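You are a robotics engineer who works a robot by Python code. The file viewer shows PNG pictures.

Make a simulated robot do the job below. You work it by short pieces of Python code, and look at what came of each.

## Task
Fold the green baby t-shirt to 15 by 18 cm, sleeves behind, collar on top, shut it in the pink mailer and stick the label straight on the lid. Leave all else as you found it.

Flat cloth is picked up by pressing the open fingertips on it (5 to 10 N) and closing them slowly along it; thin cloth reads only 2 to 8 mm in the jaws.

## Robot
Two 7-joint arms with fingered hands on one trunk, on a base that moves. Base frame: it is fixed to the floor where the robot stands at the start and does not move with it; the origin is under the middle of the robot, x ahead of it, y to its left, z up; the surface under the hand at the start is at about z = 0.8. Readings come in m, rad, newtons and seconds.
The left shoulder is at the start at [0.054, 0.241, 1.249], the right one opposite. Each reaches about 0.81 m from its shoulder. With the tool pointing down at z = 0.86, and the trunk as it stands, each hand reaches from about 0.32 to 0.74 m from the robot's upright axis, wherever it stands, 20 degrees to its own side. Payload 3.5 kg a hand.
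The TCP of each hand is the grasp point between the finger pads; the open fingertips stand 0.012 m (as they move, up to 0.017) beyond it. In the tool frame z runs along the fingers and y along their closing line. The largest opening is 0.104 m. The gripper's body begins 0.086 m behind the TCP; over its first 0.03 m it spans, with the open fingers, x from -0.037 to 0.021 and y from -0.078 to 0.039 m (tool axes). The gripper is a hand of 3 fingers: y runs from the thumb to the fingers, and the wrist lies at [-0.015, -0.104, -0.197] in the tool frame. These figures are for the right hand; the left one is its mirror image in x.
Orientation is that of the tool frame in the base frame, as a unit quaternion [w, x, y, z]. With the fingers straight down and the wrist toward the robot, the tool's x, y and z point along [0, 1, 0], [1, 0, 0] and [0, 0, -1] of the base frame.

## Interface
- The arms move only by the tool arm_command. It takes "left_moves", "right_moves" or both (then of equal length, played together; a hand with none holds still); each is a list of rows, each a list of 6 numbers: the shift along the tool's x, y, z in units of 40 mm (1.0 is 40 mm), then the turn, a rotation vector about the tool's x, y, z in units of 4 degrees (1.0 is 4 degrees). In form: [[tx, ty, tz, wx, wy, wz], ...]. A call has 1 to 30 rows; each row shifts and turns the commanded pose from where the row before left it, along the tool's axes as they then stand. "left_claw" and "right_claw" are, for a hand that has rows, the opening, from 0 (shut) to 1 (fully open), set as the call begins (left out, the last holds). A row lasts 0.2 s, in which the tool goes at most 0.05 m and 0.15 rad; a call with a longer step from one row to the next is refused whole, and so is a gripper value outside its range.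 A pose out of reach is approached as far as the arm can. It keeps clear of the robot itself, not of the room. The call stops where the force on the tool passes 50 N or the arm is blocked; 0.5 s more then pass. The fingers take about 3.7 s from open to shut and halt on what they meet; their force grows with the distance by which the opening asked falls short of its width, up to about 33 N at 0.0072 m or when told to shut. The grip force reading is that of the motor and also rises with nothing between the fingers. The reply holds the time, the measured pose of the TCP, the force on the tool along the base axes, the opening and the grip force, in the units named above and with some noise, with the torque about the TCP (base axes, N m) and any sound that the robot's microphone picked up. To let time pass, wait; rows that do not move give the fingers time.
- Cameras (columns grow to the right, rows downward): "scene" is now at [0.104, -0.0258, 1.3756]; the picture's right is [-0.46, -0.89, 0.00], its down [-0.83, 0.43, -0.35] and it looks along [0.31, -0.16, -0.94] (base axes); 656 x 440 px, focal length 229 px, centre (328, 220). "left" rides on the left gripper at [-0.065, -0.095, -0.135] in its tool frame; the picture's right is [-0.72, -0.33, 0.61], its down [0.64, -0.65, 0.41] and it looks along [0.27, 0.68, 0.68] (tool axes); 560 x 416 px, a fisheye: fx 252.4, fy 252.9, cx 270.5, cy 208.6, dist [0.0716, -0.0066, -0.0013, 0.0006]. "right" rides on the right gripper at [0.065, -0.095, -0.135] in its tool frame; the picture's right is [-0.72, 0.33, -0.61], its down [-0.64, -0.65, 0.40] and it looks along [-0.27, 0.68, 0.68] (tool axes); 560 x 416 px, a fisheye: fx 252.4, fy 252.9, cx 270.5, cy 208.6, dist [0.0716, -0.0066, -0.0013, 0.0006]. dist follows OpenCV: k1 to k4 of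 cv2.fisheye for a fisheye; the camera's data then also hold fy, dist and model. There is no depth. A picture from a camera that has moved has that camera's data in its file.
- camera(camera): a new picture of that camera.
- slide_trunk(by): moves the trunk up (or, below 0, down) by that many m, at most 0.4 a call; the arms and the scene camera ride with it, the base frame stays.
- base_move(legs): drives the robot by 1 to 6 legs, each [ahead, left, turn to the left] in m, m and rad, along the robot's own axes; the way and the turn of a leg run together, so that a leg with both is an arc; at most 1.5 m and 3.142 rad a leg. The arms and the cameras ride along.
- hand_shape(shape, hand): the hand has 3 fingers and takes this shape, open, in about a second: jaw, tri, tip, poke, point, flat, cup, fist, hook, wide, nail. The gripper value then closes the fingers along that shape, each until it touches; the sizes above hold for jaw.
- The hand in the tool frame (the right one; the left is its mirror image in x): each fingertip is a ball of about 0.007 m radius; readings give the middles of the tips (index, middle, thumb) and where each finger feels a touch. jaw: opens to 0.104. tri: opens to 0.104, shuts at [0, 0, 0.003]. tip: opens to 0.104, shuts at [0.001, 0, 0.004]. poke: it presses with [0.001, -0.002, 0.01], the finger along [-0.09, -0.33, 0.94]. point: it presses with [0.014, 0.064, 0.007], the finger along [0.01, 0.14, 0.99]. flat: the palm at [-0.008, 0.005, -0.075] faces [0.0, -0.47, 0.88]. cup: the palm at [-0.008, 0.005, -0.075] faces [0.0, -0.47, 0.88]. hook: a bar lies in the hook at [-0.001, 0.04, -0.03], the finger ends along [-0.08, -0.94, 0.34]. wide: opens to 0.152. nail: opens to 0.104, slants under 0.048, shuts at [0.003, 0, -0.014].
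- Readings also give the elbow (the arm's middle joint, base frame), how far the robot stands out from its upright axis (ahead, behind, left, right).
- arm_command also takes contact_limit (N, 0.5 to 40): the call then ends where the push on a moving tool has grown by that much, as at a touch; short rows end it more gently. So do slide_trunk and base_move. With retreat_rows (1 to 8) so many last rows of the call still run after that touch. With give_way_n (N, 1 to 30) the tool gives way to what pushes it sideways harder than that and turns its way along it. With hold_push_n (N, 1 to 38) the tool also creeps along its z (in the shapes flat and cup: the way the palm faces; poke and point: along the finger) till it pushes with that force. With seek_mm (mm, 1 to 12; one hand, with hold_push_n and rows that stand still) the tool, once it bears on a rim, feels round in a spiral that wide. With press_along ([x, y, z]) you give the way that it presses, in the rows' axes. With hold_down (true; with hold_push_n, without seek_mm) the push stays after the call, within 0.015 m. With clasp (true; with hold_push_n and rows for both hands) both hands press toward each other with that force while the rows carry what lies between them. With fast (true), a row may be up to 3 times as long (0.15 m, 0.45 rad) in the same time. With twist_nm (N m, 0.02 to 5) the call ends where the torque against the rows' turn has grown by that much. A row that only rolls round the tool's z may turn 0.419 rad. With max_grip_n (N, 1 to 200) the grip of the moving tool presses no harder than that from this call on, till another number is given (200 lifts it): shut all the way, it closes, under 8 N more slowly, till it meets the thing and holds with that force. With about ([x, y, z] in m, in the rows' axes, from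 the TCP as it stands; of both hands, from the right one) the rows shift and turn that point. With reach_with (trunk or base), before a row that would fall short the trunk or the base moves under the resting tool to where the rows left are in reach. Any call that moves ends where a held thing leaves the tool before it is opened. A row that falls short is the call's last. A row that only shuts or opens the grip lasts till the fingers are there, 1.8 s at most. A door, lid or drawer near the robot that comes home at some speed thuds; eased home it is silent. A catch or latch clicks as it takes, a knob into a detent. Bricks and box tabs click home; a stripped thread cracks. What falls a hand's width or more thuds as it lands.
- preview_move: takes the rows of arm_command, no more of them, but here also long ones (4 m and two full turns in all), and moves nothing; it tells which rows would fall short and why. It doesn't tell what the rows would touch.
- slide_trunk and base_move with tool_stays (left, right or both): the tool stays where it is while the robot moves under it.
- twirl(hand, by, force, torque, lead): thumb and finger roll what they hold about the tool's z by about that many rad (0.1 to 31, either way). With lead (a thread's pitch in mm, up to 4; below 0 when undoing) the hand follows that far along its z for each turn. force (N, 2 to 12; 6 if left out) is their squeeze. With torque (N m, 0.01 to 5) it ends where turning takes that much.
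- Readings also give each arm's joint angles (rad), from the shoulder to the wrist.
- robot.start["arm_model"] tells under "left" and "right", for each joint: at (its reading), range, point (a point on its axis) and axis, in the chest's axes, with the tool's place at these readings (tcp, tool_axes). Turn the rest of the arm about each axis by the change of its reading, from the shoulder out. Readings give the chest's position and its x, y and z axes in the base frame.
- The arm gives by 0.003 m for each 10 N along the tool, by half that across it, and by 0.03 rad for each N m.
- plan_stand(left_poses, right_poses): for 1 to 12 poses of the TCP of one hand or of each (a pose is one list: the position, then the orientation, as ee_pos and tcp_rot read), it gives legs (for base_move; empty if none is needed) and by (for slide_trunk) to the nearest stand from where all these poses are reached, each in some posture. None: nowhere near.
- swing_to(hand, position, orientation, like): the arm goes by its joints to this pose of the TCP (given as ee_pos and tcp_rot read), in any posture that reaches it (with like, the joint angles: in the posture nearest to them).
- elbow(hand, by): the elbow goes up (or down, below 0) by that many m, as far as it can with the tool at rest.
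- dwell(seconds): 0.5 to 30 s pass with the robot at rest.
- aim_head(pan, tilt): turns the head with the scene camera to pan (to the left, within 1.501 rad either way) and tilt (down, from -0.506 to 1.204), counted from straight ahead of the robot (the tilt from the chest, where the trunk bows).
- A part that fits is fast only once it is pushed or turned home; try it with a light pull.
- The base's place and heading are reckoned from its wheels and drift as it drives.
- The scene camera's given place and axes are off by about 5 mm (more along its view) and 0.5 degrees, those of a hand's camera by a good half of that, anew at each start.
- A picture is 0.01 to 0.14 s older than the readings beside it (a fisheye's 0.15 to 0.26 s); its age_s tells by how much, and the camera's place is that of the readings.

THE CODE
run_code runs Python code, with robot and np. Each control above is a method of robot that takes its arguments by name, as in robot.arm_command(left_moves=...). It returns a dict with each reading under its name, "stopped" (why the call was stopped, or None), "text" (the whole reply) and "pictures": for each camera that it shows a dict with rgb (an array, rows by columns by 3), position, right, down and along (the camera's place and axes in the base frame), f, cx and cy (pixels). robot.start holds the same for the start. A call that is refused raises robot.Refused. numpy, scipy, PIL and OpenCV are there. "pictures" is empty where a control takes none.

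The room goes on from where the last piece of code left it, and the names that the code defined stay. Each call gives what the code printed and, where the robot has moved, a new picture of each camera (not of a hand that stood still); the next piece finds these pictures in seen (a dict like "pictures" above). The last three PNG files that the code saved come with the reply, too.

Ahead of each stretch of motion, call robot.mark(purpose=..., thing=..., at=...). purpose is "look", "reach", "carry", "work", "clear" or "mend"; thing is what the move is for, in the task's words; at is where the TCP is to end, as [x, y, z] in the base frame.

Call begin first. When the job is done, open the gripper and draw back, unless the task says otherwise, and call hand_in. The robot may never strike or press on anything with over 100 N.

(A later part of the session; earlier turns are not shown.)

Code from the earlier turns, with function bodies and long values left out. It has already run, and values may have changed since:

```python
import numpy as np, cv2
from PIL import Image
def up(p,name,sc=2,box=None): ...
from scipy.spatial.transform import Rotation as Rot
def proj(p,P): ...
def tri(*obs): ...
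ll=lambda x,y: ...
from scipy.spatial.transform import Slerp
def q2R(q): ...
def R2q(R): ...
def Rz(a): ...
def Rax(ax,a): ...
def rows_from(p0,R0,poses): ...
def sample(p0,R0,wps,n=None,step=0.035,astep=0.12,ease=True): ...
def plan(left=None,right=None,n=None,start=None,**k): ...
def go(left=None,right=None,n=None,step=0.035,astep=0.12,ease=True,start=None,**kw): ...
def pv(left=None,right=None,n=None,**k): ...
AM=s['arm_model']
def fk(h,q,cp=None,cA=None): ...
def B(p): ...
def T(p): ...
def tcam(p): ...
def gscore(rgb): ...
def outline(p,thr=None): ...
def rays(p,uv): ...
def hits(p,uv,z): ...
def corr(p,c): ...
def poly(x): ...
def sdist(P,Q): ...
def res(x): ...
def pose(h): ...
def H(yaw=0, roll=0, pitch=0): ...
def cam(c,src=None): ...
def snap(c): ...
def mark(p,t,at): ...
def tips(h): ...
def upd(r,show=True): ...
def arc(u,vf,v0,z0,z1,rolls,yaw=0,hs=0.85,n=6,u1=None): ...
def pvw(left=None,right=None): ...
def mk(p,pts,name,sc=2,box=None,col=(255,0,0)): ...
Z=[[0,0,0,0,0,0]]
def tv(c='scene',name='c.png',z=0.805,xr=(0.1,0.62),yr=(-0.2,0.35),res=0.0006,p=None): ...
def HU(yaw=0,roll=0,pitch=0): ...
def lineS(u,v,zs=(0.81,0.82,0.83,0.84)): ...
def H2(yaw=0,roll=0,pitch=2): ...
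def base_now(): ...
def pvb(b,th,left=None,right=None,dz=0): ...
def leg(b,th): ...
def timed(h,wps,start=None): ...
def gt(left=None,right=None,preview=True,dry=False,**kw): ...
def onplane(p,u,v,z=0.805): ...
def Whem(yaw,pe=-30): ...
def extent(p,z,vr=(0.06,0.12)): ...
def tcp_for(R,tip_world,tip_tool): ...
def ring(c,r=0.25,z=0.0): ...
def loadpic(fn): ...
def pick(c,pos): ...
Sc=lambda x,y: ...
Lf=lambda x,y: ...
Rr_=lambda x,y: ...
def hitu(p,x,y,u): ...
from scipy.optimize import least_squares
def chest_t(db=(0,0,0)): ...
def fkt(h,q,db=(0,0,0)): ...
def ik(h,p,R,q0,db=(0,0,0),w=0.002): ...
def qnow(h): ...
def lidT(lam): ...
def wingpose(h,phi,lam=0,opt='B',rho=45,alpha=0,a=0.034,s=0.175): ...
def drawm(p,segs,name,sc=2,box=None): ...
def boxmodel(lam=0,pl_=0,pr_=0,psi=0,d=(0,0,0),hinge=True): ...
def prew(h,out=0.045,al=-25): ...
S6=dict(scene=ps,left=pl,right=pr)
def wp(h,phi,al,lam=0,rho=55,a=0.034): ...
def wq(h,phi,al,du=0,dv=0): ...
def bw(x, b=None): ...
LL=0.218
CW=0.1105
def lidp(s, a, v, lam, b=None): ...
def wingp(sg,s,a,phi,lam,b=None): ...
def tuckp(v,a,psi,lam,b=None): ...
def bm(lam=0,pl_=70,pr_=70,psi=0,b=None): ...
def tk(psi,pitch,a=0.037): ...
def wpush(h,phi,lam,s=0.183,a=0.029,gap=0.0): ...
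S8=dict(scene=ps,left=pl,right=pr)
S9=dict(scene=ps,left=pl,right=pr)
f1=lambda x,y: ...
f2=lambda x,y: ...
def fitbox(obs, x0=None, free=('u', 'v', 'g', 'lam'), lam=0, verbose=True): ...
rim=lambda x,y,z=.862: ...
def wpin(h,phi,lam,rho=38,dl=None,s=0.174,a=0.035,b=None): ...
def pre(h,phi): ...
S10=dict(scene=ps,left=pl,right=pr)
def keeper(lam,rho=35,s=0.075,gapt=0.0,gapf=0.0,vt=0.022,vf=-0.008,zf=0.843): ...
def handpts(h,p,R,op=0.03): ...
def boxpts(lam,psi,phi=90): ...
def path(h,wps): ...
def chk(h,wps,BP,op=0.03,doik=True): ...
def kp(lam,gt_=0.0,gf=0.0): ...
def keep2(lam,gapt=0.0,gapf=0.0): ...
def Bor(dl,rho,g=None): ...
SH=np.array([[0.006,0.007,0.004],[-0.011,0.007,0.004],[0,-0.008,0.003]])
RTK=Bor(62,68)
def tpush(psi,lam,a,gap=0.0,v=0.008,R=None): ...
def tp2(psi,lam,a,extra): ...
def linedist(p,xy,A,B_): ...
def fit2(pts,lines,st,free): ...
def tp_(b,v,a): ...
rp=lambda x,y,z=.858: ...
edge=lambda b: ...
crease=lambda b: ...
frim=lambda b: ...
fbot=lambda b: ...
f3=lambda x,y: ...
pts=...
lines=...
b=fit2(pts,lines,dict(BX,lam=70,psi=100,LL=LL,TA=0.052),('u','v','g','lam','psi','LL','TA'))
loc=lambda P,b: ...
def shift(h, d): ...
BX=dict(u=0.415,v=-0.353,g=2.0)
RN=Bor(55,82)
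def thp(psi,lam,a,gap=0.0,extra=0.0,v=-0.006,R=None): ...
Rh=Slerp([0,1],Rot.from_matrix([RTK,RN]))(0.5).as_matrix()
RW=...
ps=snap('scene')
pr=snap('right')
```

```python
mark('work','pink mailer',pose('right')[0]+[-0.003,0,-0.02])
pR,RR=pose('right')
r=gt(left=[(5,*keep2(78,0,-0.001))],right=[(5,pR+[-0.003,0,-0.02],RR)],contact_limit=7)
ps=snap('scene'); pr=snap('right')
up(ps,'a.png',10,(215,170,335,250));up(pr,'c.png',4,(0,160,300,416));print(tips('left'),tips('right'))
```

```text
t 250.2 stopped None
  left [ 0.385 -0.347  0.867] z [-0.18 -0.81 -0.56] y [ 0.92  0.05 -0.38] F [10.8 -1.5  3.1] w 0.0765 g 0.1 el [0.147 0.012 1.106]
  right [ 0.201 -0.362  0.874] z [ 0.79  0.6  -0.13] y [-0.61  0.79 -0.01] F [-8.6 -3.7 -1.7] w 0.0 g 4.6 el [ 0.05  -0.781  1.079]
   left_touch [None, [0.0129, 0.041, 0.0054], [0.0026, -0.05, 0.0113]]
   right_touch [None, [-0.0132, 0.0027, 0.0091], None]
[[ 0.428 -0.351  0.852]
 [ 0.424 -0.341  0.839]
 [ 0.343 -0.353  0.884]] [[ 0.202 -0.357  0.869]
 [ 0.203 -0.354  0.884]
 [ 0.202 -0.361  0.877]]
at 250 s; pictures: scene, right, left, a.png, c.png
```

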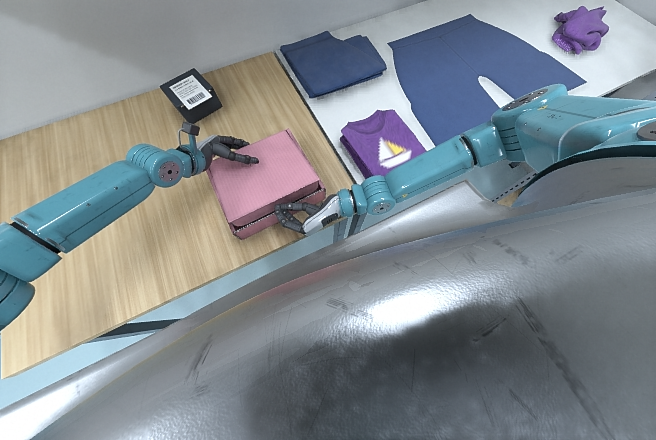

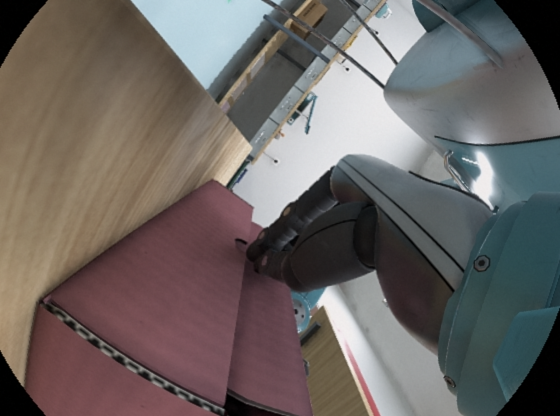

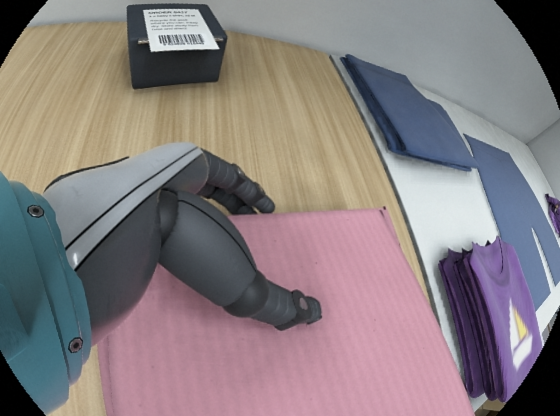

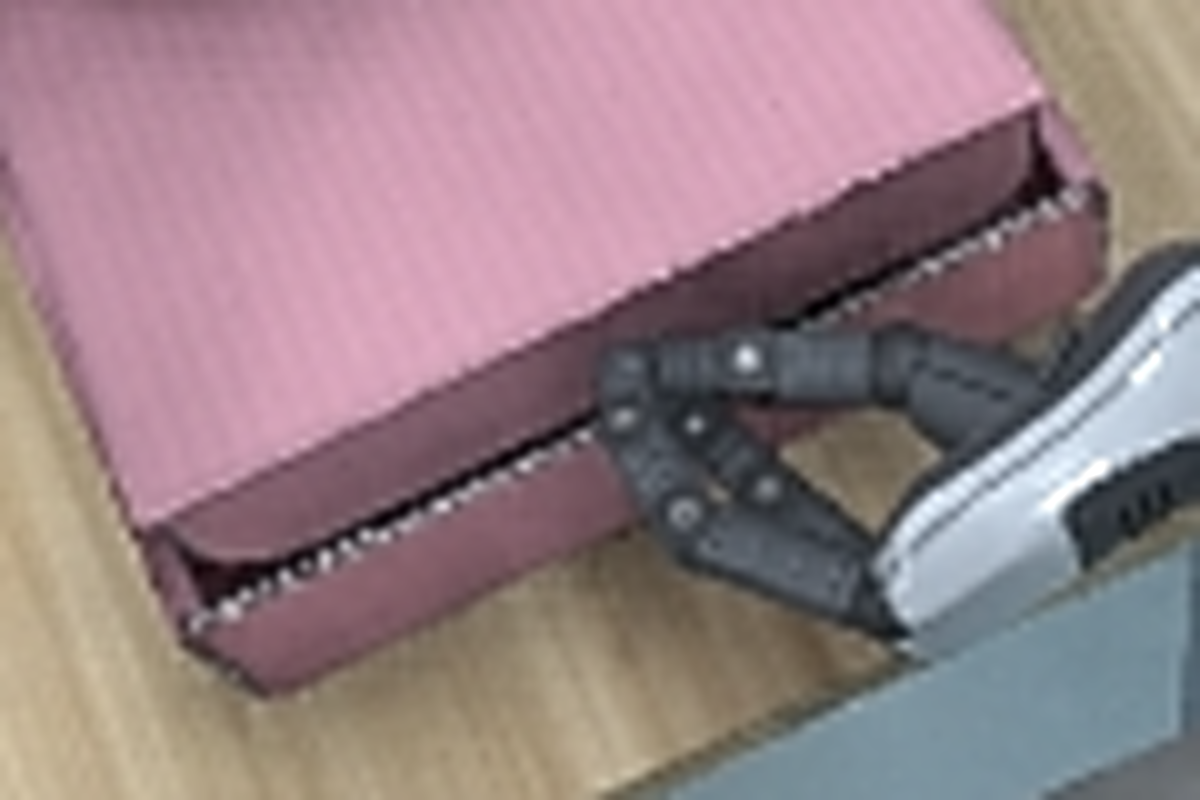

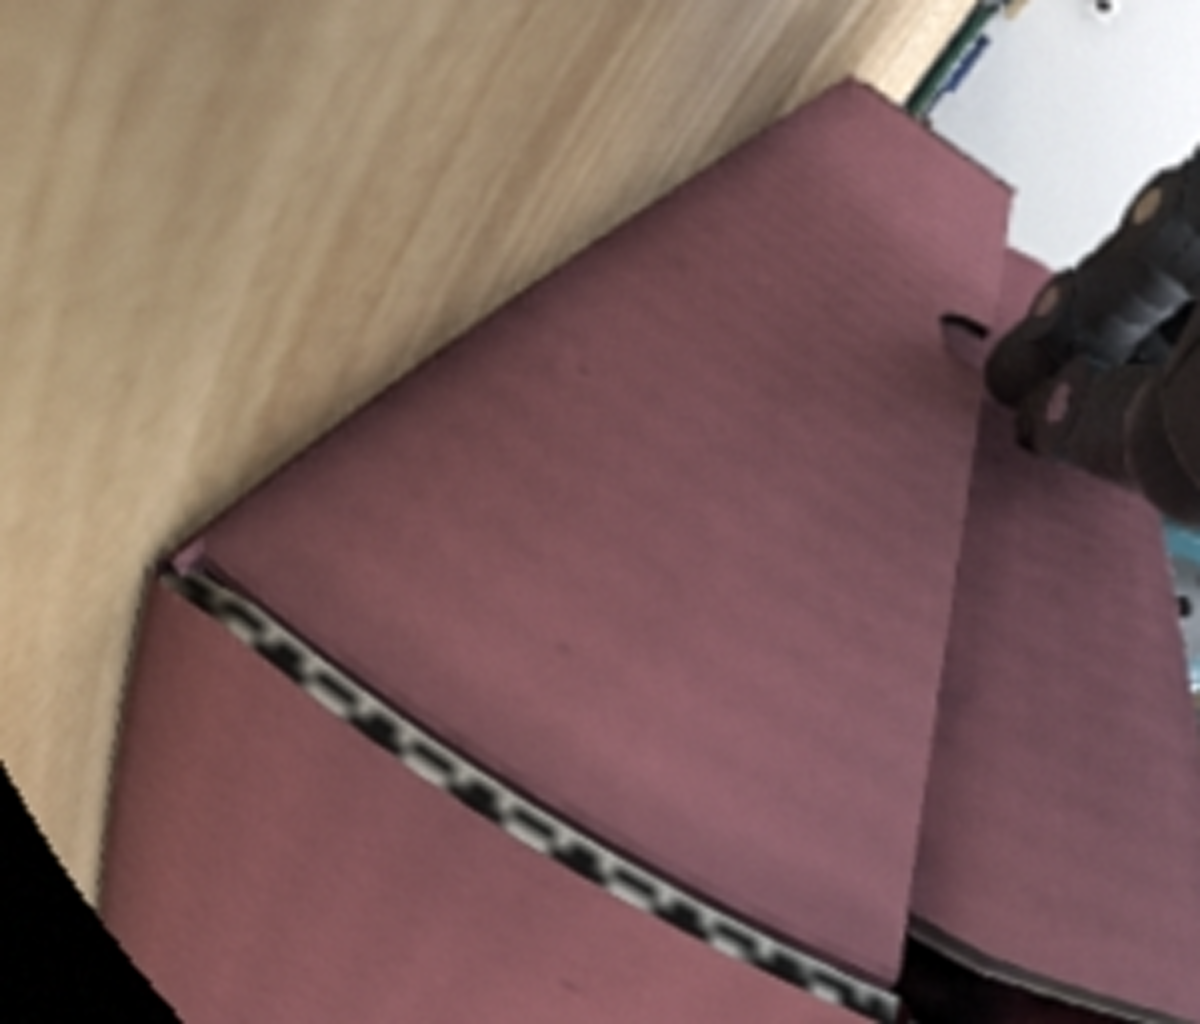

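```python
pR,RR=pose('right')
RP=Bor(60,42); sl=Slerp([0,1],Rot.from_matrix([RR,RP]))
mark('work','pink mailer',(0.218,-0.362,0.868))
LW=[(3,*keep2(83,0,0.0)),(6,*keep2(87,0,0.002)),(12,None,None)]
RW=[(3,pR+[-0.002,0,-0.002],RR),(6,pR+[-0.024,0,0.004],sl(0.15).as_matrix()),(9,(0.18,-0.362,0.915),sl(0.6).as_matrix()),(12,(0.218,-0.362,0.917),RP)]
r=gt(left=LW,right=RW)
ps=snap('scene'); pr=snap('right')
up(ps,'a.png',8,(200,115,345,250));print(tips('left'),tips('right'))
```

```text
t 253.1 stopped None
  left [ 0.38  -0.349  0.86 ] z [-0.1  -0.8  -0.59] y [ 0.97  0.06 -0.25] F [-0.3 -0.   6.8] w 0.0755 g 0.1 el [0.131 0.017 1.086]
  right [ 0.221 -0.363  0.918] z [ 0.57  0.35 -0.74] y [-0.52  0.85  0.01] F [-0.  -2.2 -1.8] w 0.0 g 2.6 el [ 0.033 -0.756  1.042]
   left_touch [None, None, [0.0064, -0.0496, 0.0095]]
[[ 0.425 -0.352  0.851]
 [ 0.42  -0.342  0.838]
 [ 0.335 -0.353  0.869]] [[ 0.219 -0.362  0.91 ]
 [ 0.228 -0.353  0.922]
 [ 0.226 -0.363  0.917]]
at 253 s; pictures: scene, right, left, a.png
```

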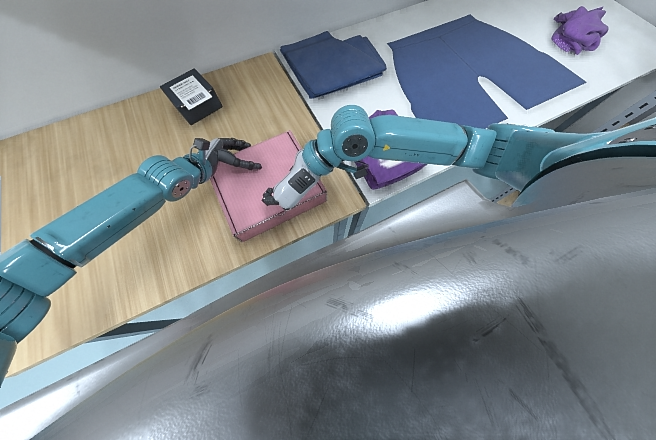

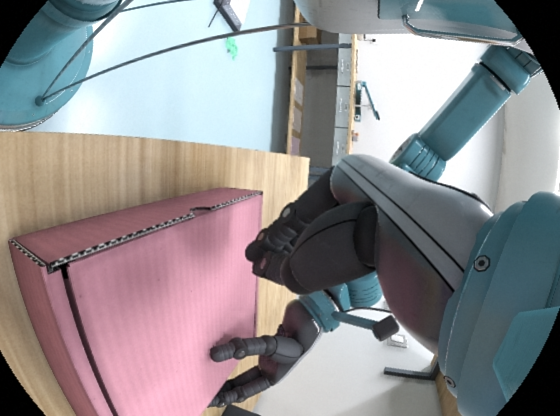

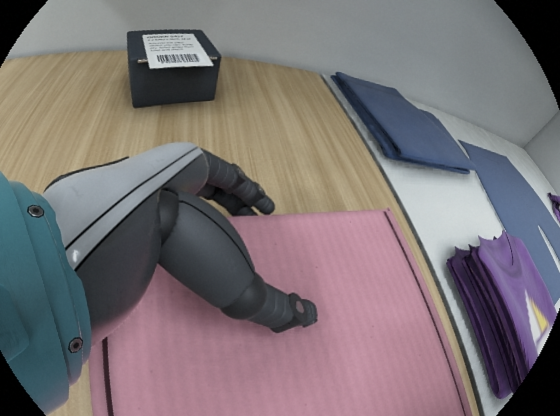

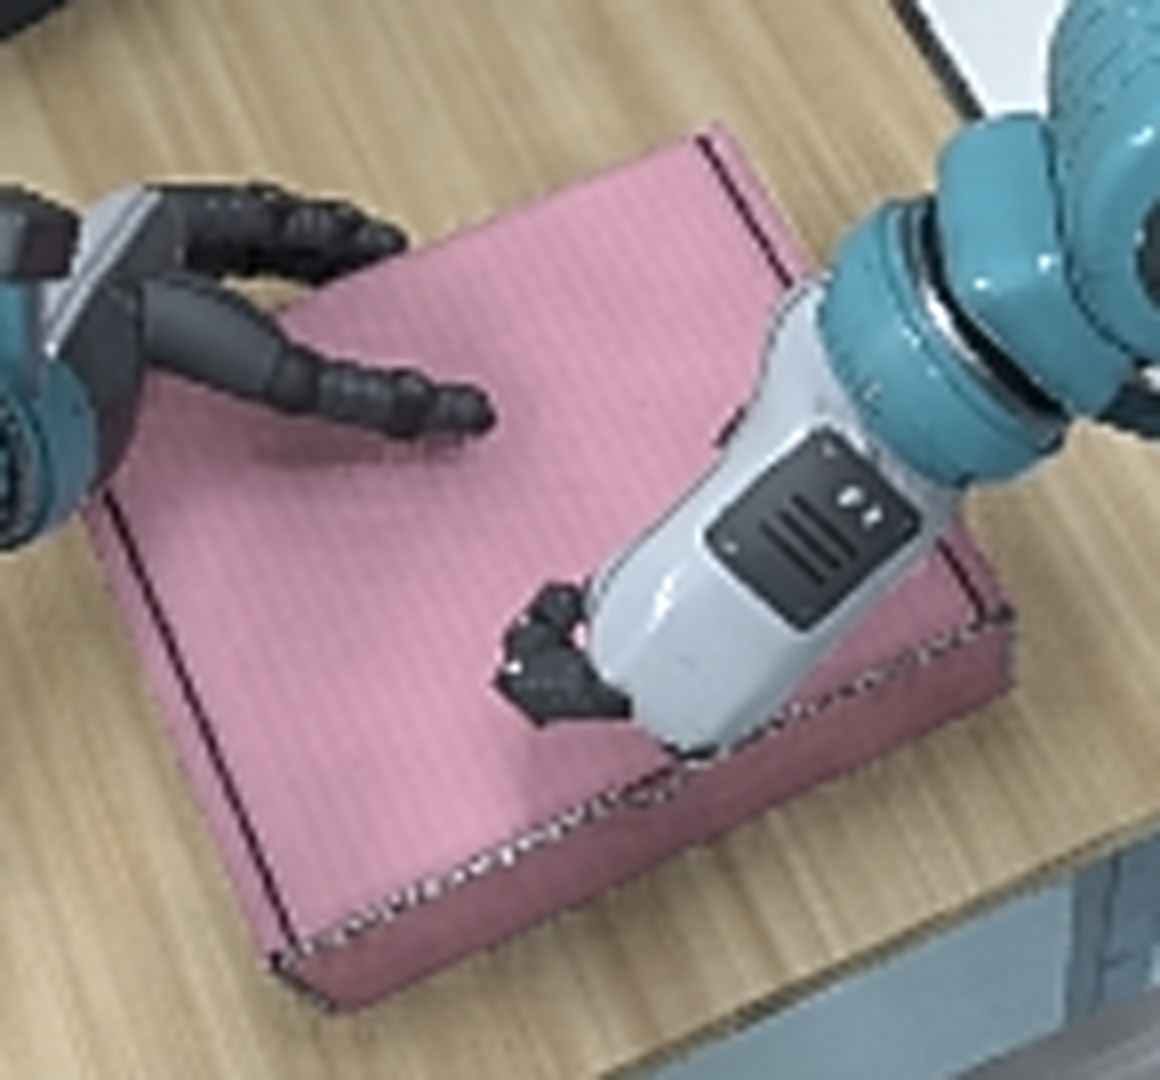

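```python
mark('work','pink mailer',(0.221,-0.363,0.868))
r=gt(right=[(3,(0.221,-0.363,0.886),RP)])
r=gt(right=[(6,(0.221,-0.363,0.862),RP)],contact_limit=8)
print(tips('left'),tips('right'),r.get('sound'))
pr=snap('right');up(pr,'c.png',4,(0,160,300,416))
```

```text
t 254.3 stopped None
  left [ 0.381 -0.349  0.86 ] z [-0.1  -0.8  -0.59] y [ 0.97  0.06 -0.25] F [ 0.1 -1.3  5.4] w 0.0744 g 0.0 el [0.131 0.017 1.085]
  right [ 0.222 -0.363  0.886] z [ 0.57  0.35 -0.74] y [-0.53  0.85 -0.01] F [-0.2 -2.2 -1.4] w 0.0 g 2.9 el [ 0.031 -0.754  1.038]
   left_touch [None, None, [0.0048, -0.0487, 0.0107]]
t 255.9 stopped stopped in row 5 (right hand): the force on the tool changed by as much as was asked; the commanded pose now lies on the row's line, as far along as the tool got
  left [ 0.381 -0.348  0.858] z [-0.1 -0.8 -0.6] y [ 0.97  0.07 -0.25] F [ 0.9 -2.4  2.3] w 0.0731 g 0.1 el [0.129 0.016 1.083]
  right [ 0.221 -0.363  0.875] z [ 0.57  0.36 -0.74] y [-0.53  0.85  0.01] F [-0.9 -3.1  1.2] w 0.0 g 3.3 el [ 0.026 -0.754  1.035]
   left_touch [None, None, [0.0069, -0.0481, 0.0097]]
   right_touch [[0.0096, 0.0014, 0.0082], None, None]
   stopped in row 5 (right hand) the force on the tool changed by as much as was asked; the commanded pose now lies on the row's line, as far along as the tool got
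[[ 0.425 -0.352  0.849]
 [ 0.42  -0.342  0.837]
 [ 0.336 -0.354  0.867]] [[ 0.217 -0.362  0.866]
 [ 0.229 -0.354  0.88 ]
 [ 0.226 -0.364  0.876]] None
at 256 s; pictures: scene, right, left, c.png
```

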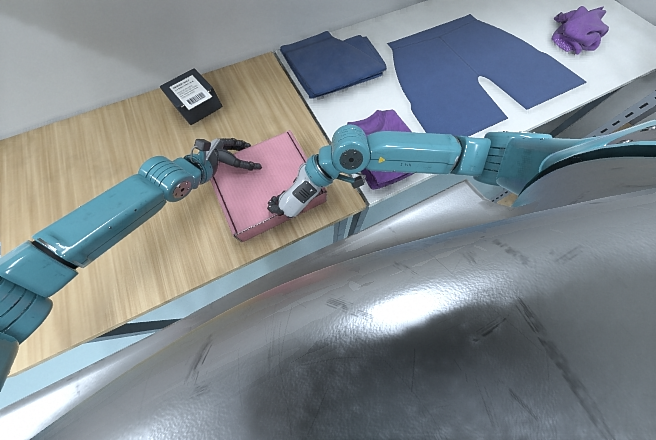

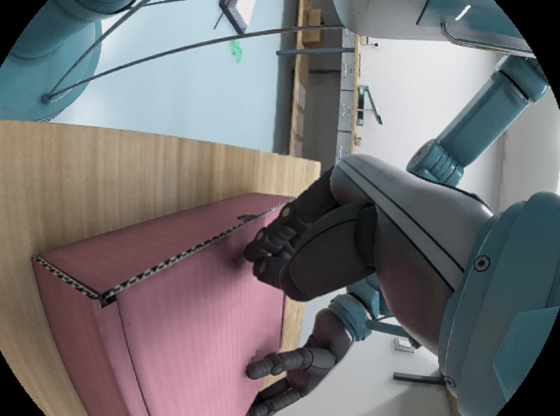

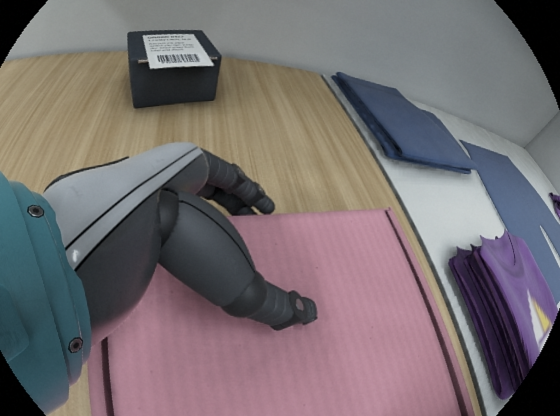

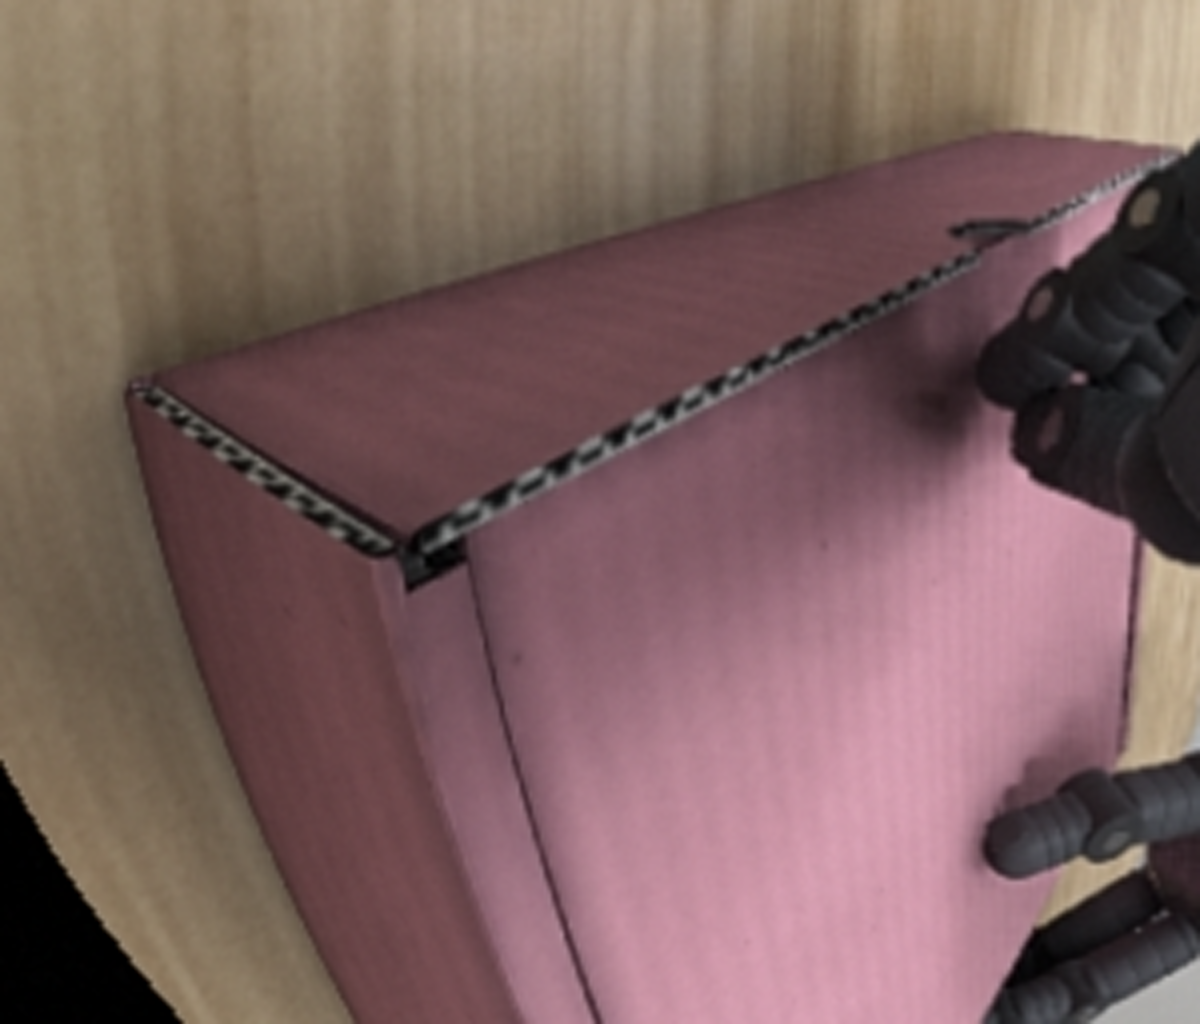

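```python
pl=snap('left');ps=snap('scene');S12=dict(left=pl,scene=ps,right=pr)
up(pl,'a.png',9,(115,15,235,120))
def crop(p,c,sc=8,h=45):
    x,y=np.round(proj(p,np.array(c))).astype(int);x=min(max(x,h),p['rgb'].shape[1]-h);y=min(max(y,h),p['rgb'].shape[0]-h)
    return cv2.resize(p['rgb'][y-h:y+h,x-h:x+h],None,fx=sc,fy=sc,interpolation=cv2.INTER_CUBIC),(x-h,y-h)
C=(0.66,-0.262,0.87)
V=[S8['left'],S8['right'],S9['left'],S6['right'],S10['left'],ps]
ims=[crop(p,C,6) for p in V];print([o for _,o in ims])
Image.fromarray(np.vstack([np.hstack([i for i,_ in ims[:3]]),np.hstack([i for i,_ in ims[3:]])])).save('b.png')
```

```text
[(236, 319), (180, 266), (177, 319), (99, 326), (336, 250), (144, 50)]
at 256 s; pictures: a.png, b.png
```

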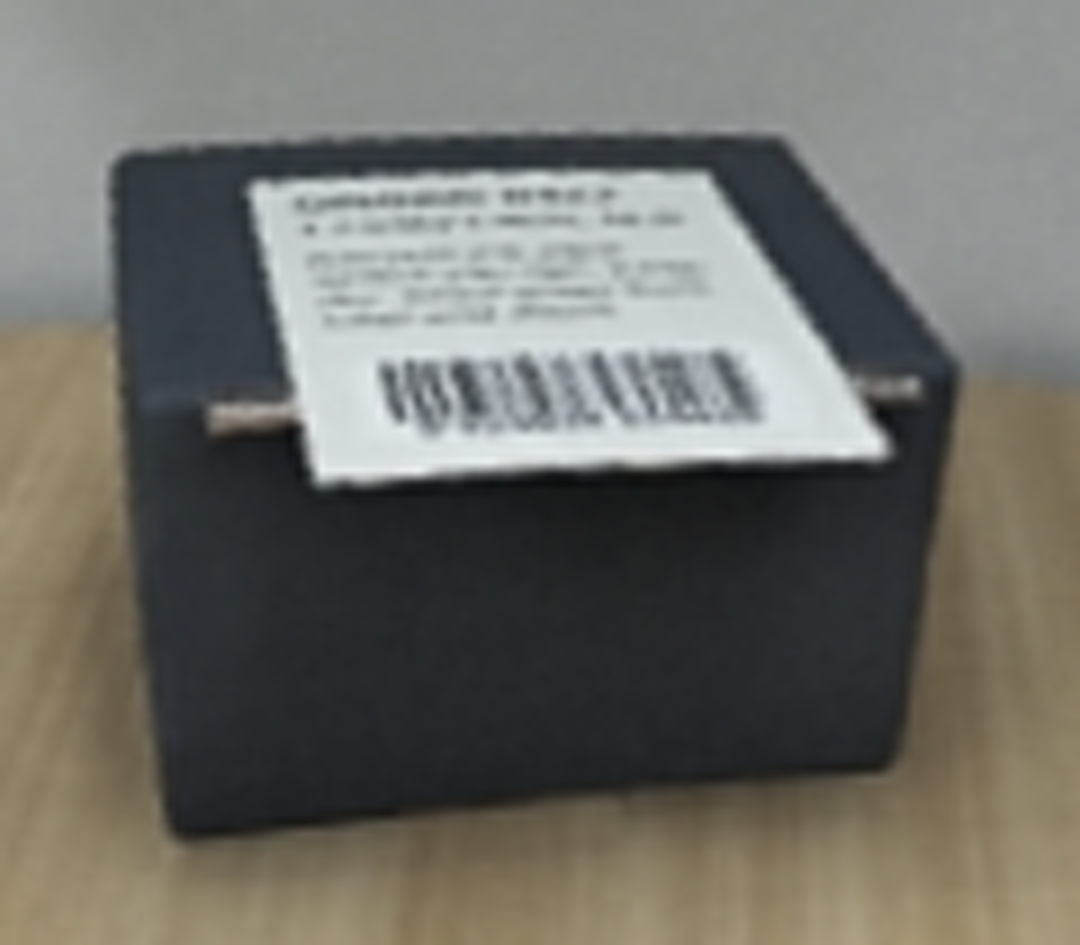

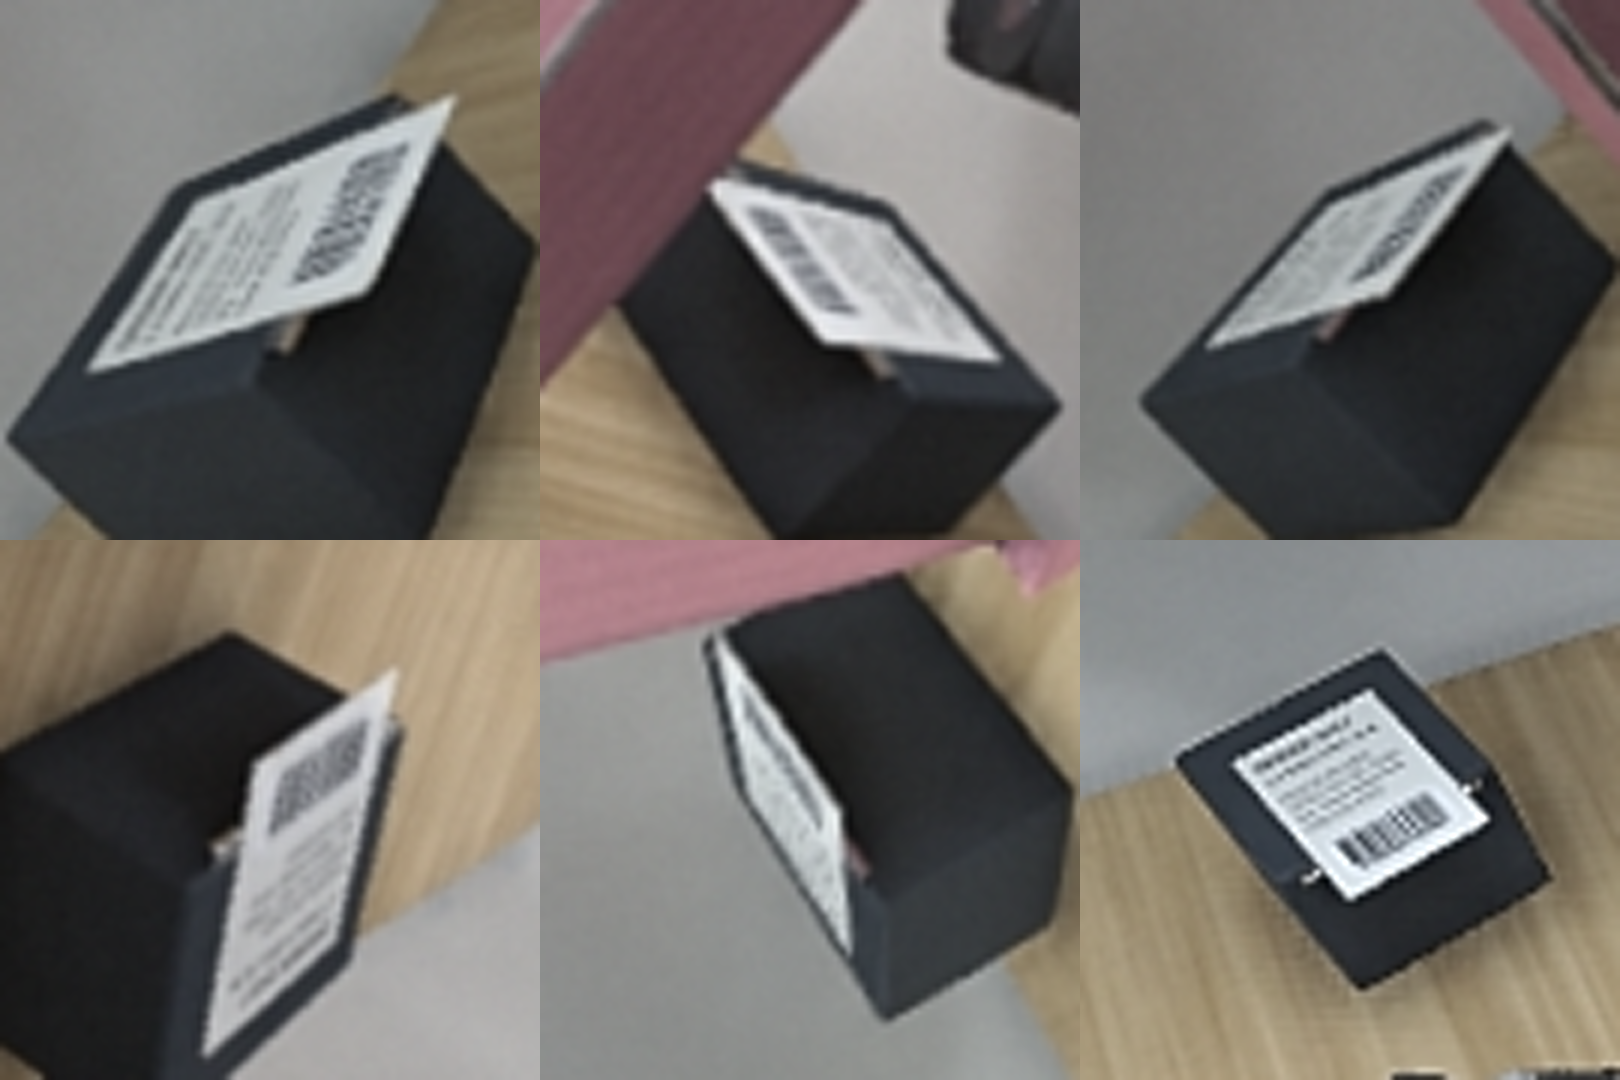

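```python
O=[o for _,o in ims]
def pk_(i,x,y): return (V[i],O[i][0]+(x-540*(i%3)+.5)/6-.5,O[i][1]+(y-540*(i//3)+.5)/6-.5)
pa=lambda x,y:(pl,115+(x+.5)/9-.5,15+(y+.5)/9-.5)
LB={}
for nm,ob in dict(NL=[pa(314,483),pk_(0,366,292),pk_(1,709,183),pk_(2,1388,295),pk_(3,396,668),pk_(4,841,803),pk_(5,1350,901)],
 NR=[pa(893,457),pk_(0,457,95),pk_(1,822,343),pk_(2,1513,128),pk_(3,253,765),pk_(4,717,632),pk_(5,1490,818)],
 FL=[pa(250,184),pk_(0,87,372),pk_(2,1206,348),pk_(4,851,955),pk_(5,1231,760)],
 FR=[pa(711,174),pk_(0,192,200),pk_(1,1001,361),pk_(3,203,1057),pk_(5,1371,690)],
 pTNL=[pa(133,408),pk_(0,255,380),pk_(2,1303,366),pk_(4,880,905),pk_(5,1282,888)],
 pTNR=[pa(960,365),pk_(1,908,395),pk_(3,190,880),pk_(5,1497,775)],
 pBNL=[pa(175,840),pk_(2,1455,522),pk_(4,1075,795),pk_(5,1362,990)],
 pBNR=[pa(893,770),pk_(0,536,250),pk_(2,1617,265),pk_(5,1552,878)],
 barL=[pa(210,420),pk_(0,283,350),pk_(2,1320,338),pk_(5,1303,881)],barR=[pa(920,386),pk_(1,888,376),pk_(3,212,848),pk_(5,1485,784)]).items():
    LB[nm],e=tri(*ob);print(nm,LB[nm],e)
for a,b_ in(('NL','NR'),('FL','FR'),('NL','FL'),('NR','FR'),('pBNL','pBNR'),('pTNL','pTNR')):
    d=LB[b_]-LB[a];print(a,b_,round(np.linalg.norm(d),4),np.degrees(np.arctan2(d[1],d[0])).round(1),d[2].round(4))
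```

```text
NL [ 0.599 -0.247  0.876] [2.3, 1.0, 5.3, 1.1, 3.6, 3.1, 0.8]
NR [ 0.616 -0.32   0.877] [2.0, 0.9, 3.6, 0.7, 3.1, 1.9, 0.1]
FL [ 0.71  -0.218  0.875] [0.9, 0.3, 0.4, 0.8, 0.8]
FR [ 0.726 -0.292  0.88 ] [2.3, 1.0, 3.2, 2.8, 0.8]
pTNL [ 0.621 -0.219  0.874] [1.7, 0.5, 1.0, 0.8, 0.3]
pTNR [ 0.65  -0.332  0.877] [1.9, 3.3, 2.1, 2.1]
pBNL [ 0.626 -0.218  0.802] [1.2, 0.7, 0.9, 0.5]
pBNR [ 0.655 -0.331  0.802] [0.9, 0.6, 0.4, 0.5]
barL [ 0.619 -0.229  0.875] [0.7, 0.4, 0.0, 0.4]
barR [ 0.642 -0.325  0.878] [2.5, 3.8, 2.3, 1.3]
NL NR 0.0755 -76.4 0.0006
FL FR 0.0757 -78.0 0.0043
NL FL 0.1152 14.5 -0.0007
NR FR 0.113 14.5 0.003
pBNL pBNR 0.1163 -75.5 0.0002
pTNL pTNR 0.1165 -75.6 0.0037
at 256 s; pictures: none, as the robot has not moved
```

```python
def PU(gam,th):   # palm up: fingers under, thumb on top; pointing at yaw gam, th below level
    g_,t_=np.radians([gam,th]); z=np.array([np.cos(g_)*np.cos(t_),np.sin(g_)*np.cos(t_),-np.sin(t_)]); y=np.array([-np.cos(g_)*np.sin(t_),-np.sin(g_)*np.sin(t_),-np.cos(t_)])
    return np.stack([np.cross(y,z),y,z],1)
LY=14.4; LD=np.array([np.cos(np.radians(LY)),np.sin(np.radians(LY)),0]); LN=np.array([0.6075,-0.2835,0.877])
print(qnow('left'),base_now())
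for db in((0.05,0,0),(0.07,0,0),(0.02,0,-0.08)):
  for gam in(14.4,4):
    q=qnow('left');print(db,gam)
    for p,R in(((0.47,-0.29,0.96),Slerp([0,1],Rot.from_matrix([pose('left')[1],PU(gam,8)]))(0.6).as_matrix()),(LN-0.04*LD,PU(gam,6)),(LN+0.007*LD,PU(gam,6)),((0.42,-0.34,0.95),PU(gam-8,15)),((0.255,-0.36,0.885),PU(gam-12,28)),((0.22,-0.36,0.89),PU(gam-12,28))):
        q,e=ik('left',np.array(p),R,q,db=db);pts=fkt('left',q,db)[2];print('   err %.3f'%e,q.round(2),'el',pts[3].round(2),'wr',pts[6].round(2))
W=[(LN-0.04*LD,PU(8,6)),(LN+0.007*LD,PU(8,6)),((0.42,-0.34,0.95),PU(0,15)),((0.255,-0.36,0.885),PU(-4,28)),((0.22,-0.36,0.89),PU(-4,28))]
r=pvb((-0.085,-0.337),0,left=W)
```

```text
[ 1.016  0.483 -1.475  1.412  0.796 -0.398  1.646] (array([-0.149, -0.337,  0.   ]), -0.1610993991716665)
(0.05, 0, 0) 14.4
   err 0.000 [ 0.29  0.04 -0.53  1.81 -0.28 -1.    2.88] el [ 0.04 -0.1   0.96] wr [ 0.31 -0.25  1.01]
   err 0.075 [ 0.54 -0.35  0.07  1.11 -0.08 -0.66  2.95] el [ 0.1  -0.2   1.01] wr [ 0.42 -0.25  0.94]
   err 0.069 [ 0.8  -0.35  0.28  0.72 -0.15 -0.5   2.95] el [ 0.16 -0.2   1.05] wr [ 0.47 -0.24  0.94]
   err 0.079 [ 0.13 -0.35 -0.31  1.93 -0.22 -1.28  2.95] el [-0.01 -0.21  0.97] wr [ 0.28 -0.28  1.04]
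   err 0.074 [-0.41 -0.35 -0.52  2.2  -0.35 -1.28  2.95] el [-0.16 -0.22  0.99] wr [ 0.14 -0.29  1.  ]
   err 0.071 [-0.56 -0.35 -0.58  2.28 -0.41 -1.22  2.95] el [-0.2  -0.22  1.02] wr [ 0.1 -0.3  1. ]
(0.05, 0, 0) 4
   err 0.000 [ 0.36  0.16 -0.58  1.83 -0.08 -1.02  2.84] el [ 0.06 -0.07  0.97] wr [ 0.32 -0.24  1.02]
   err 0.050 [ 0.55 -0.35  0.05  1.12 -0.12 -0.72  2.95] el [ 0.1  -0.2   1.01] wr [ 0.42 -0.25  0.95]
   err 0.045 [ 0.79 -0.35  0.22  0.77 -0.18 -0.59  2.95] el [ 0.16 -0.2   1.05] wr [ 0.47 -0.25  0.95]
   err 0.054 [ 0.17 -0.35 -0.32  1.91 -0.22 -1.34  2.95] el [ 0.   -0.21  0.97] wr [ 0.29 -0.28  1.04]
   err 0.050 [-0.35 -0.35 -0.55  2.18 -0.39 -1.38  2.95] el [-0.14 -0.22  0.99] wr [ 0.14 -0.3   1.01]
   err 0.048 [-0.49 -0.35 -0.62  2.26 -0.46 -1.33  2.95] el [-0.18 -0.22  1.01] wr [ 0.11 -0.31  1.01]
(0.07, 0, 0) 14.4
   err 0.000 [ 0.22  0.02 -0.51  1.88 -0.31 -1.01  2.84] el [ 0.04 -0.11  0.95] wr [ 0.31 -0.25  1.01]
   err 0.075 [ 0.45 -0.35  0.03  1.24 -0.09 -0.7   2.95] el [ 0.1  -0.2   0.99] wr [ 0.42 -0.25  0.94]
   err 0.070 [ 0.66 -0.35  0.17  0.95 -0.11 -0.6   2.95] el [ 0.15 -0.2   1.03] wr [ 0.47 -0.24  0.95]
   err 0.079 [ 0.06 -0.35 -0.34  2.   -0.25 -1.28  2.95] el [-0.01 -0.21  0.97] wr [ 0.28 -0.28  1.04]
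   err 0.072 [-0.5  -0.35 -0.55  2.24 -0.38 -1.24  2.95] el [-0.16 -0.22  1.01] wr [ 0.14 -0.3   1.  ]
   err 0.070 [-0.66 -0.35 -0.61  2.31 -0.43 -1.17  2.95] el [-0.2  -0.22  1.03] wr [ 0.1  -0.3   1.01]
(0.07, 0, 0) 4
   err 0.000 [ 0.3   0.15 -0.56  1.9  -0.11 -1.04  2.82] el [ 0.06 -0.07  0.96] wr [ 0.32 -0.24  1.02]
   err 0.050 [ 0.47 -0.35  0.01  1.24 -0.12 -0.76  2.95] el [ 0.1 -0.2  1. ] wr [ 0.42 -0.25  0.95]
   err 0.046 [ 0.67 -0.35  0.14  0.96 -0.15 -0.67  2.95] el [ 0.15 -0.2   1.03] wr [ 0.47 -0.25  0.95]
   err 0.054 [ 0.1  -0.35 -0.36  1.98 -0.24 -1.35  2.95] el [ 0.   -0.21  0.97] wr [ 0.29 -0.28  1.04]
   err 0.049 [-0.43 -0.35 -0.58  2.22 -0.43 -1.34  2.95] el [-0.14 -0.22  1.  ] wr [ 0.14 -0.3   1.01]
   err 0.046 [-0.59 -0.35 -0.65  2.29 -0.5  -1.28  2.95] el [-0.18 -0.22  1.02] wr [ 0.11 -0.31  1.01]
(0.02, 0, -0.08) 14.4
   err 0.000 [ 0.55  0.11 -0.61  1.86 -0.13 -1.24  2.95] el [ 0.08 -0.08  0.91] wr [ 0.31 -0.25  1.01]
   err 0.079 [ 0.67 -0.35  0.06  1.2  -0.12 -0.89  2.95] el [ 0.1  -0.2   0.95] wr [ 0.42 -0.24  0.95]
   err 0.073 [ 0.91 -0.35  0.24  0.83 -0.17 -0.74  2.95] el [ 0.15 -0.2   1.  ] wr [ 0.47 -0.24  0.95]
   err 0.084 [ 0.37 -0.35 -0.33  1.95 -0.25 -1.53  2.95] el [ 0.03 -0.21  0.91] wr [ 0.28 -0.28  1.04]
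   err 0.081 [-0.18 -0.35 -0.61  2.3  -0.44 -1.6   2.95] el [-0.13 -0.22  0.9 ] wr [ 0.13 -0.3   0.99]
   err 0.079 [-0.34 -0.35 -0.71  2.39 -0.53 -1.56  2.95] el [-0.17 -0.22  0.91] wr [ 0.09 -0.3   1.  ]
(0.02, 0, -0.08) 4
   err 0.000 [ 0.64  0.24 -0.67  1.86  0.08 -1.22  2.95] el [ 0.1  -0.04  0.93] wr [ 0.32 -0.24  1.02]
   err 0.054 [ 0.69 -0.35  0.04  1.19 -0.13 -0.93  2.95] el [ 0.11 -0.2   0.95] wr [ 0.42 -0.25  0.95]
   err 0.048 [ 0.91 -0.35  0.21  0.84 -0.19 -0.79  2.95] el [ 0.15 -0.2   1.  ] wr [ 0.47 -0.24  0.95]
   err 0.060 [ 0.41 -0.35 -0.33  1.92 -0.21 -1.57  2.95] el [ 0.04 -0.21  0.91] wr [ 0.29 -0.28  1.04]
   err 0.058 [-0.12 -0.35 -0.63  2.28 -0.43 -1.68  2.95] el [-0.11 -0.22  0.89] wr [ 0.14 -0.3   1.  ]
   err 0.056 [-0.26 -0.35 -0.72  2.37 -0.53 -1.66  2.95] el [-0.15 -0.22  0.9 ] wr [ 0.1  -0.3   1.01]
(-0.085, -0.337) 0 0 left hand would fall short: row 1, 2, 3, 4, 5 (row 1: the arm would meet the robot's body; short by 0.045 m and 0.82 rad; the last pose is in reach with the trunk moved by 0.1 m; with reach_with the robot looks for a place from which the rows are in reach)
at 256 s; pictures: scene
```

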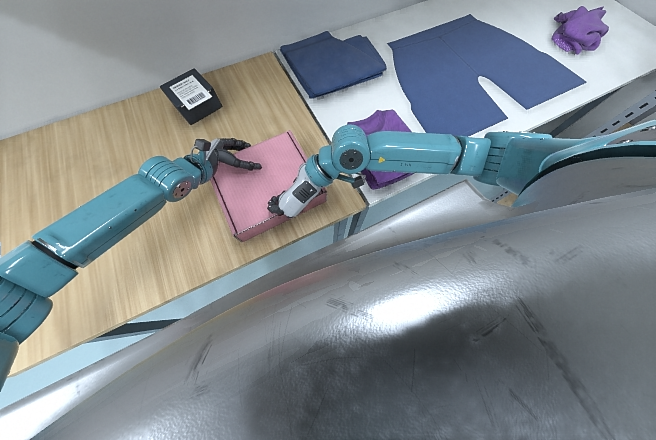

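```python
rng=np.random.default_rng(0)
def best_ik(h,p,R,db,n=10,sign=None):
    rg=np.array(AM[h]['range']);out=[]
    for i in range(n):
        q0=np.array([0.7,0.5,-0.6,1.2,0,0,0])+rng.normal(size=7)*[.3,.3,.6,.2,0,0,0]; q0[4]=rng.uniform(-2.6,2.6);q0[5]=rng.choice([-1,1])*0.9;q0[6]=rng.uniform(-2.8,2.8)
        def res(q):
            a,b_,_=fkt(h,q,db); m=np.minimum(q-rg[:,0],rg[:,1]-q)
            return np.r_[a-p,0.15*Rot.from_matrix(b_@R.T).as_rotvec(),0.003*np.maximum(0.6-m,0)]
        o=least_squares(res,np.clip(q0,rg[:,0]+.06,rg[:,1]-.06),bounds=(rg[:,0]+.03,rg[:,1]-.03),max_nfev=60)
        if np.linalg.norm(o.fun[:6])<0.001: out.append((np.minimum(o.x-rg[:,0],rg[:,1]-o.x).min(),o.x))
    out.sort(key=lambda t:-t[0]); keep=[]
    for m,q in out:
        if all(np.abs(q[4:]-k[1][4:]).max()>1.5 for k in keep): keep.append((m,q))
    return keep
print(qnow('right'))
for h,gams in(('left',(-30,-10,14.4)),('right',(0,14.4,35,55))):
    for gam in gams:
        for nm,p,R in(('pick',LN+0.007*LD,PU(gam,5)),('place',np.array((0.255,-0.36,0.885)),PU(gam-12,25))):
            for m,q in best_ik(h,p,R,(0.08,0,0),n=8): print(h,gam,nm,'margin %.2f'%m,q.round(2),'el',fkt(h,q,(0.08,0,0))[2][3].round(2))
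```

```text
[ 0.553  0.695 -1.047  2.032 -2.011  0.754  1.669]
left -30 pick margin 0.68 [ 1.28  0.28 -1.81  1.01  0.72 -0.35 -2.28] el [ 0.26 -0.04  1.13]
left -30 pick margin 0.46 [ 1.19  0.29 -1.63  1.01 -2.4   0.41  0.68] el [ 0.25 -0.04  1.11]
left -30 pick margin 0.24 [ 0.67 -0.16 -0.1   1.01  0.27 -0.83  2.66] el [ 0.17 -0.15  1.02]
left -30 place margin 0.28 [ 0.77  0.41 -1.54  2.23  0.31 -1.5  -2.19] el [ 0.17 -0.    1.03]
left -30 place margin 0.17 [ 1.31  0.3  -2.04  2.23 -2.7   1.29  1.47] el [ 0.26 -0.04  1.14]
left -30 place margin 0.14 [-0.31 -0.26 -0.59  2.23 -0.27 -1.53  2.74] el [-0.11 -0.19  0.98]
left -30 place margin 0.03 [-0.37 -0.35 -0.54  2.23  2.83  1.5  -0.51] el [-0.12 -0.22  0.99]
left -10 pick margin 0.57 [ 1.15  0.17 -1.57  1.    0.33 -0.73 -1.91] el [ 0.25 -0.08  1.1 ]
left -10 pick margin 0.21 [ 1.38  0.11 -2.06  1.   -2.65  0.63  1.6 ] el [ 0.27 -0.09  1.15]
left -10 pick margin 0.03 [ 0.64 -0.34 -0.02  1.    2.83  0.74  0.04] el [ 0.16 -0.2   1.02]
left -10 place margin 0.28 [ 0.21  0.13 -1.13  2.16 -0.18 -1.73 -2.43] el [ 0.03 -0.08  0.95]
left -10 place margin 0.26 [ 1.38  0.07 -2.11  2.16 -2.6   1.46  1.95] el [ 0.27 -0.1   1.15]
left -10 place margin 0.20 [-0.22 -0.17 -0.8   2.16  2.67  1.54  0.18] el [-0.09 -0.17  0.96]
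left 14.4 pick margin 0.24 [ 1.16 -0.17 -1.57  0.57  0.29 -0.95 -1.62] el [ 0.24 -0.18  1.11]
left 14.4 pick margin 0.20 [ 1.3  -0.2  -2.06  0.57 -2.44  0.87  1.69] el [ 0.25 -0.18  1.13]
left 14.4 pick margin 0.05 [ 0.88 -0.35 -0.37  0.57  2.44  0.87  1.08] el [ 0.2  -0.21  1.07]
left 14.4 place margin 0.28 [ 1.39 -0.12 -2.08  1.98 -2.39  1.6   2.34] el [ 0.27 -0.16  1.16]
left 14.4 place margin 0.28 [ 1.23 -0.04 -1.96  1.98  0.62 -1.73 -0.95] el [ 0.25 -0.14  1.11]
left 14.4 place margin 0.15 [-0.15 -0.26 -0.92  1.98  2.42  1.64  0.69] el [-0.07 -0.2   0.97]
right 0 place margin 0.35 [ 1.39 -0.05 -2.08  2.04 -2.36  1.66  2.48] el [ 0.27 -0.54  1.16]
right 0 place margin 0.22 [-0.1  -0.18 -0.92  2.04 -0.7  -1.74 -2.3 ] el [-0.06 -0.5   0.96]
right 0 place margin 0.17 [-0.17 -0.23 -0.87  2.04  2.38  1.68  0.77] el [-0.07 -0.49  0.97]
right 14.4 pick margin 0.15 [ 1.15 -0.25 -1.57  0.48  0.43 -0.58 -2.06] el [ 0.23 -0.48  1.11]
right 14.4 pick margin 0.13 [ 1.26 -0.27 -2.01  0.48 -2.4   0.51  1.27] el [ 0.24 -0.47  1.13]
right 14.4 place margin 0.28 [-0.05 -0.03 -0.95  2.15 -0.51 -1.73 -2.44] el [-0.04 -0.55  0.95]
right 14.4 place margin 0.23 [-0.22 -0.17 -0.82  2.16  2.51  1.6   0.5 ] el [-0.09 -0.51  0.97]
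right 35 pick margin 0.34 [ 1.17 -0.07 -1.57  0.62 -2.18  0.38  0.36] el [ 0.25 -0.53  1.11]
right 35 pick margin 0.31 [ 1.3  -0.1  -2.01  0.62  1.18 -0.25 -2.55] el [ 0.26 -0.53  1.13]
right 35 place margin 0.24 [ 0.69  0.41 -1.53  2.27  0.17 -1.68 -1.92] el [ 0.15 -0.67  1.01]
right 35 place margin 0.18 [ 1.39  0.22 -2.15  2.27 -2.68  1.44  1.92] el [ 0.27 -0.62  1.16]
right 35 place margin 0.11 [-0.27 -0.11 -0.69  2.27  2.76  1.54  0.07] el [-0.1  -0.53  0.96]
right 35 place margin 0.03 [-0.46 -0.37 -0.56  2.27 -0.48 -1.4   2.9 ] el [-0.14 -0.46  1.  ]
right 55 place margin 0.19 [-0.3  -0.17 -0.49  2.32 -0.13 -1.58  2.69] el [-0.11 -0.51  0.97]
right 55 place margin 0.19 [ 0.82  0.58 -1.58  2.32  0.33 -1.41 -2.2 ] el [ 0.16 -0.72  1.05]
right 55 place margin 0.10 [ 1.24  0.5  -1.99  2.32 -2.76  1.27  1.33] el [ 0.23 -0.7   1.13]
at 256 s; pictures: none, as the robot has not moved
```

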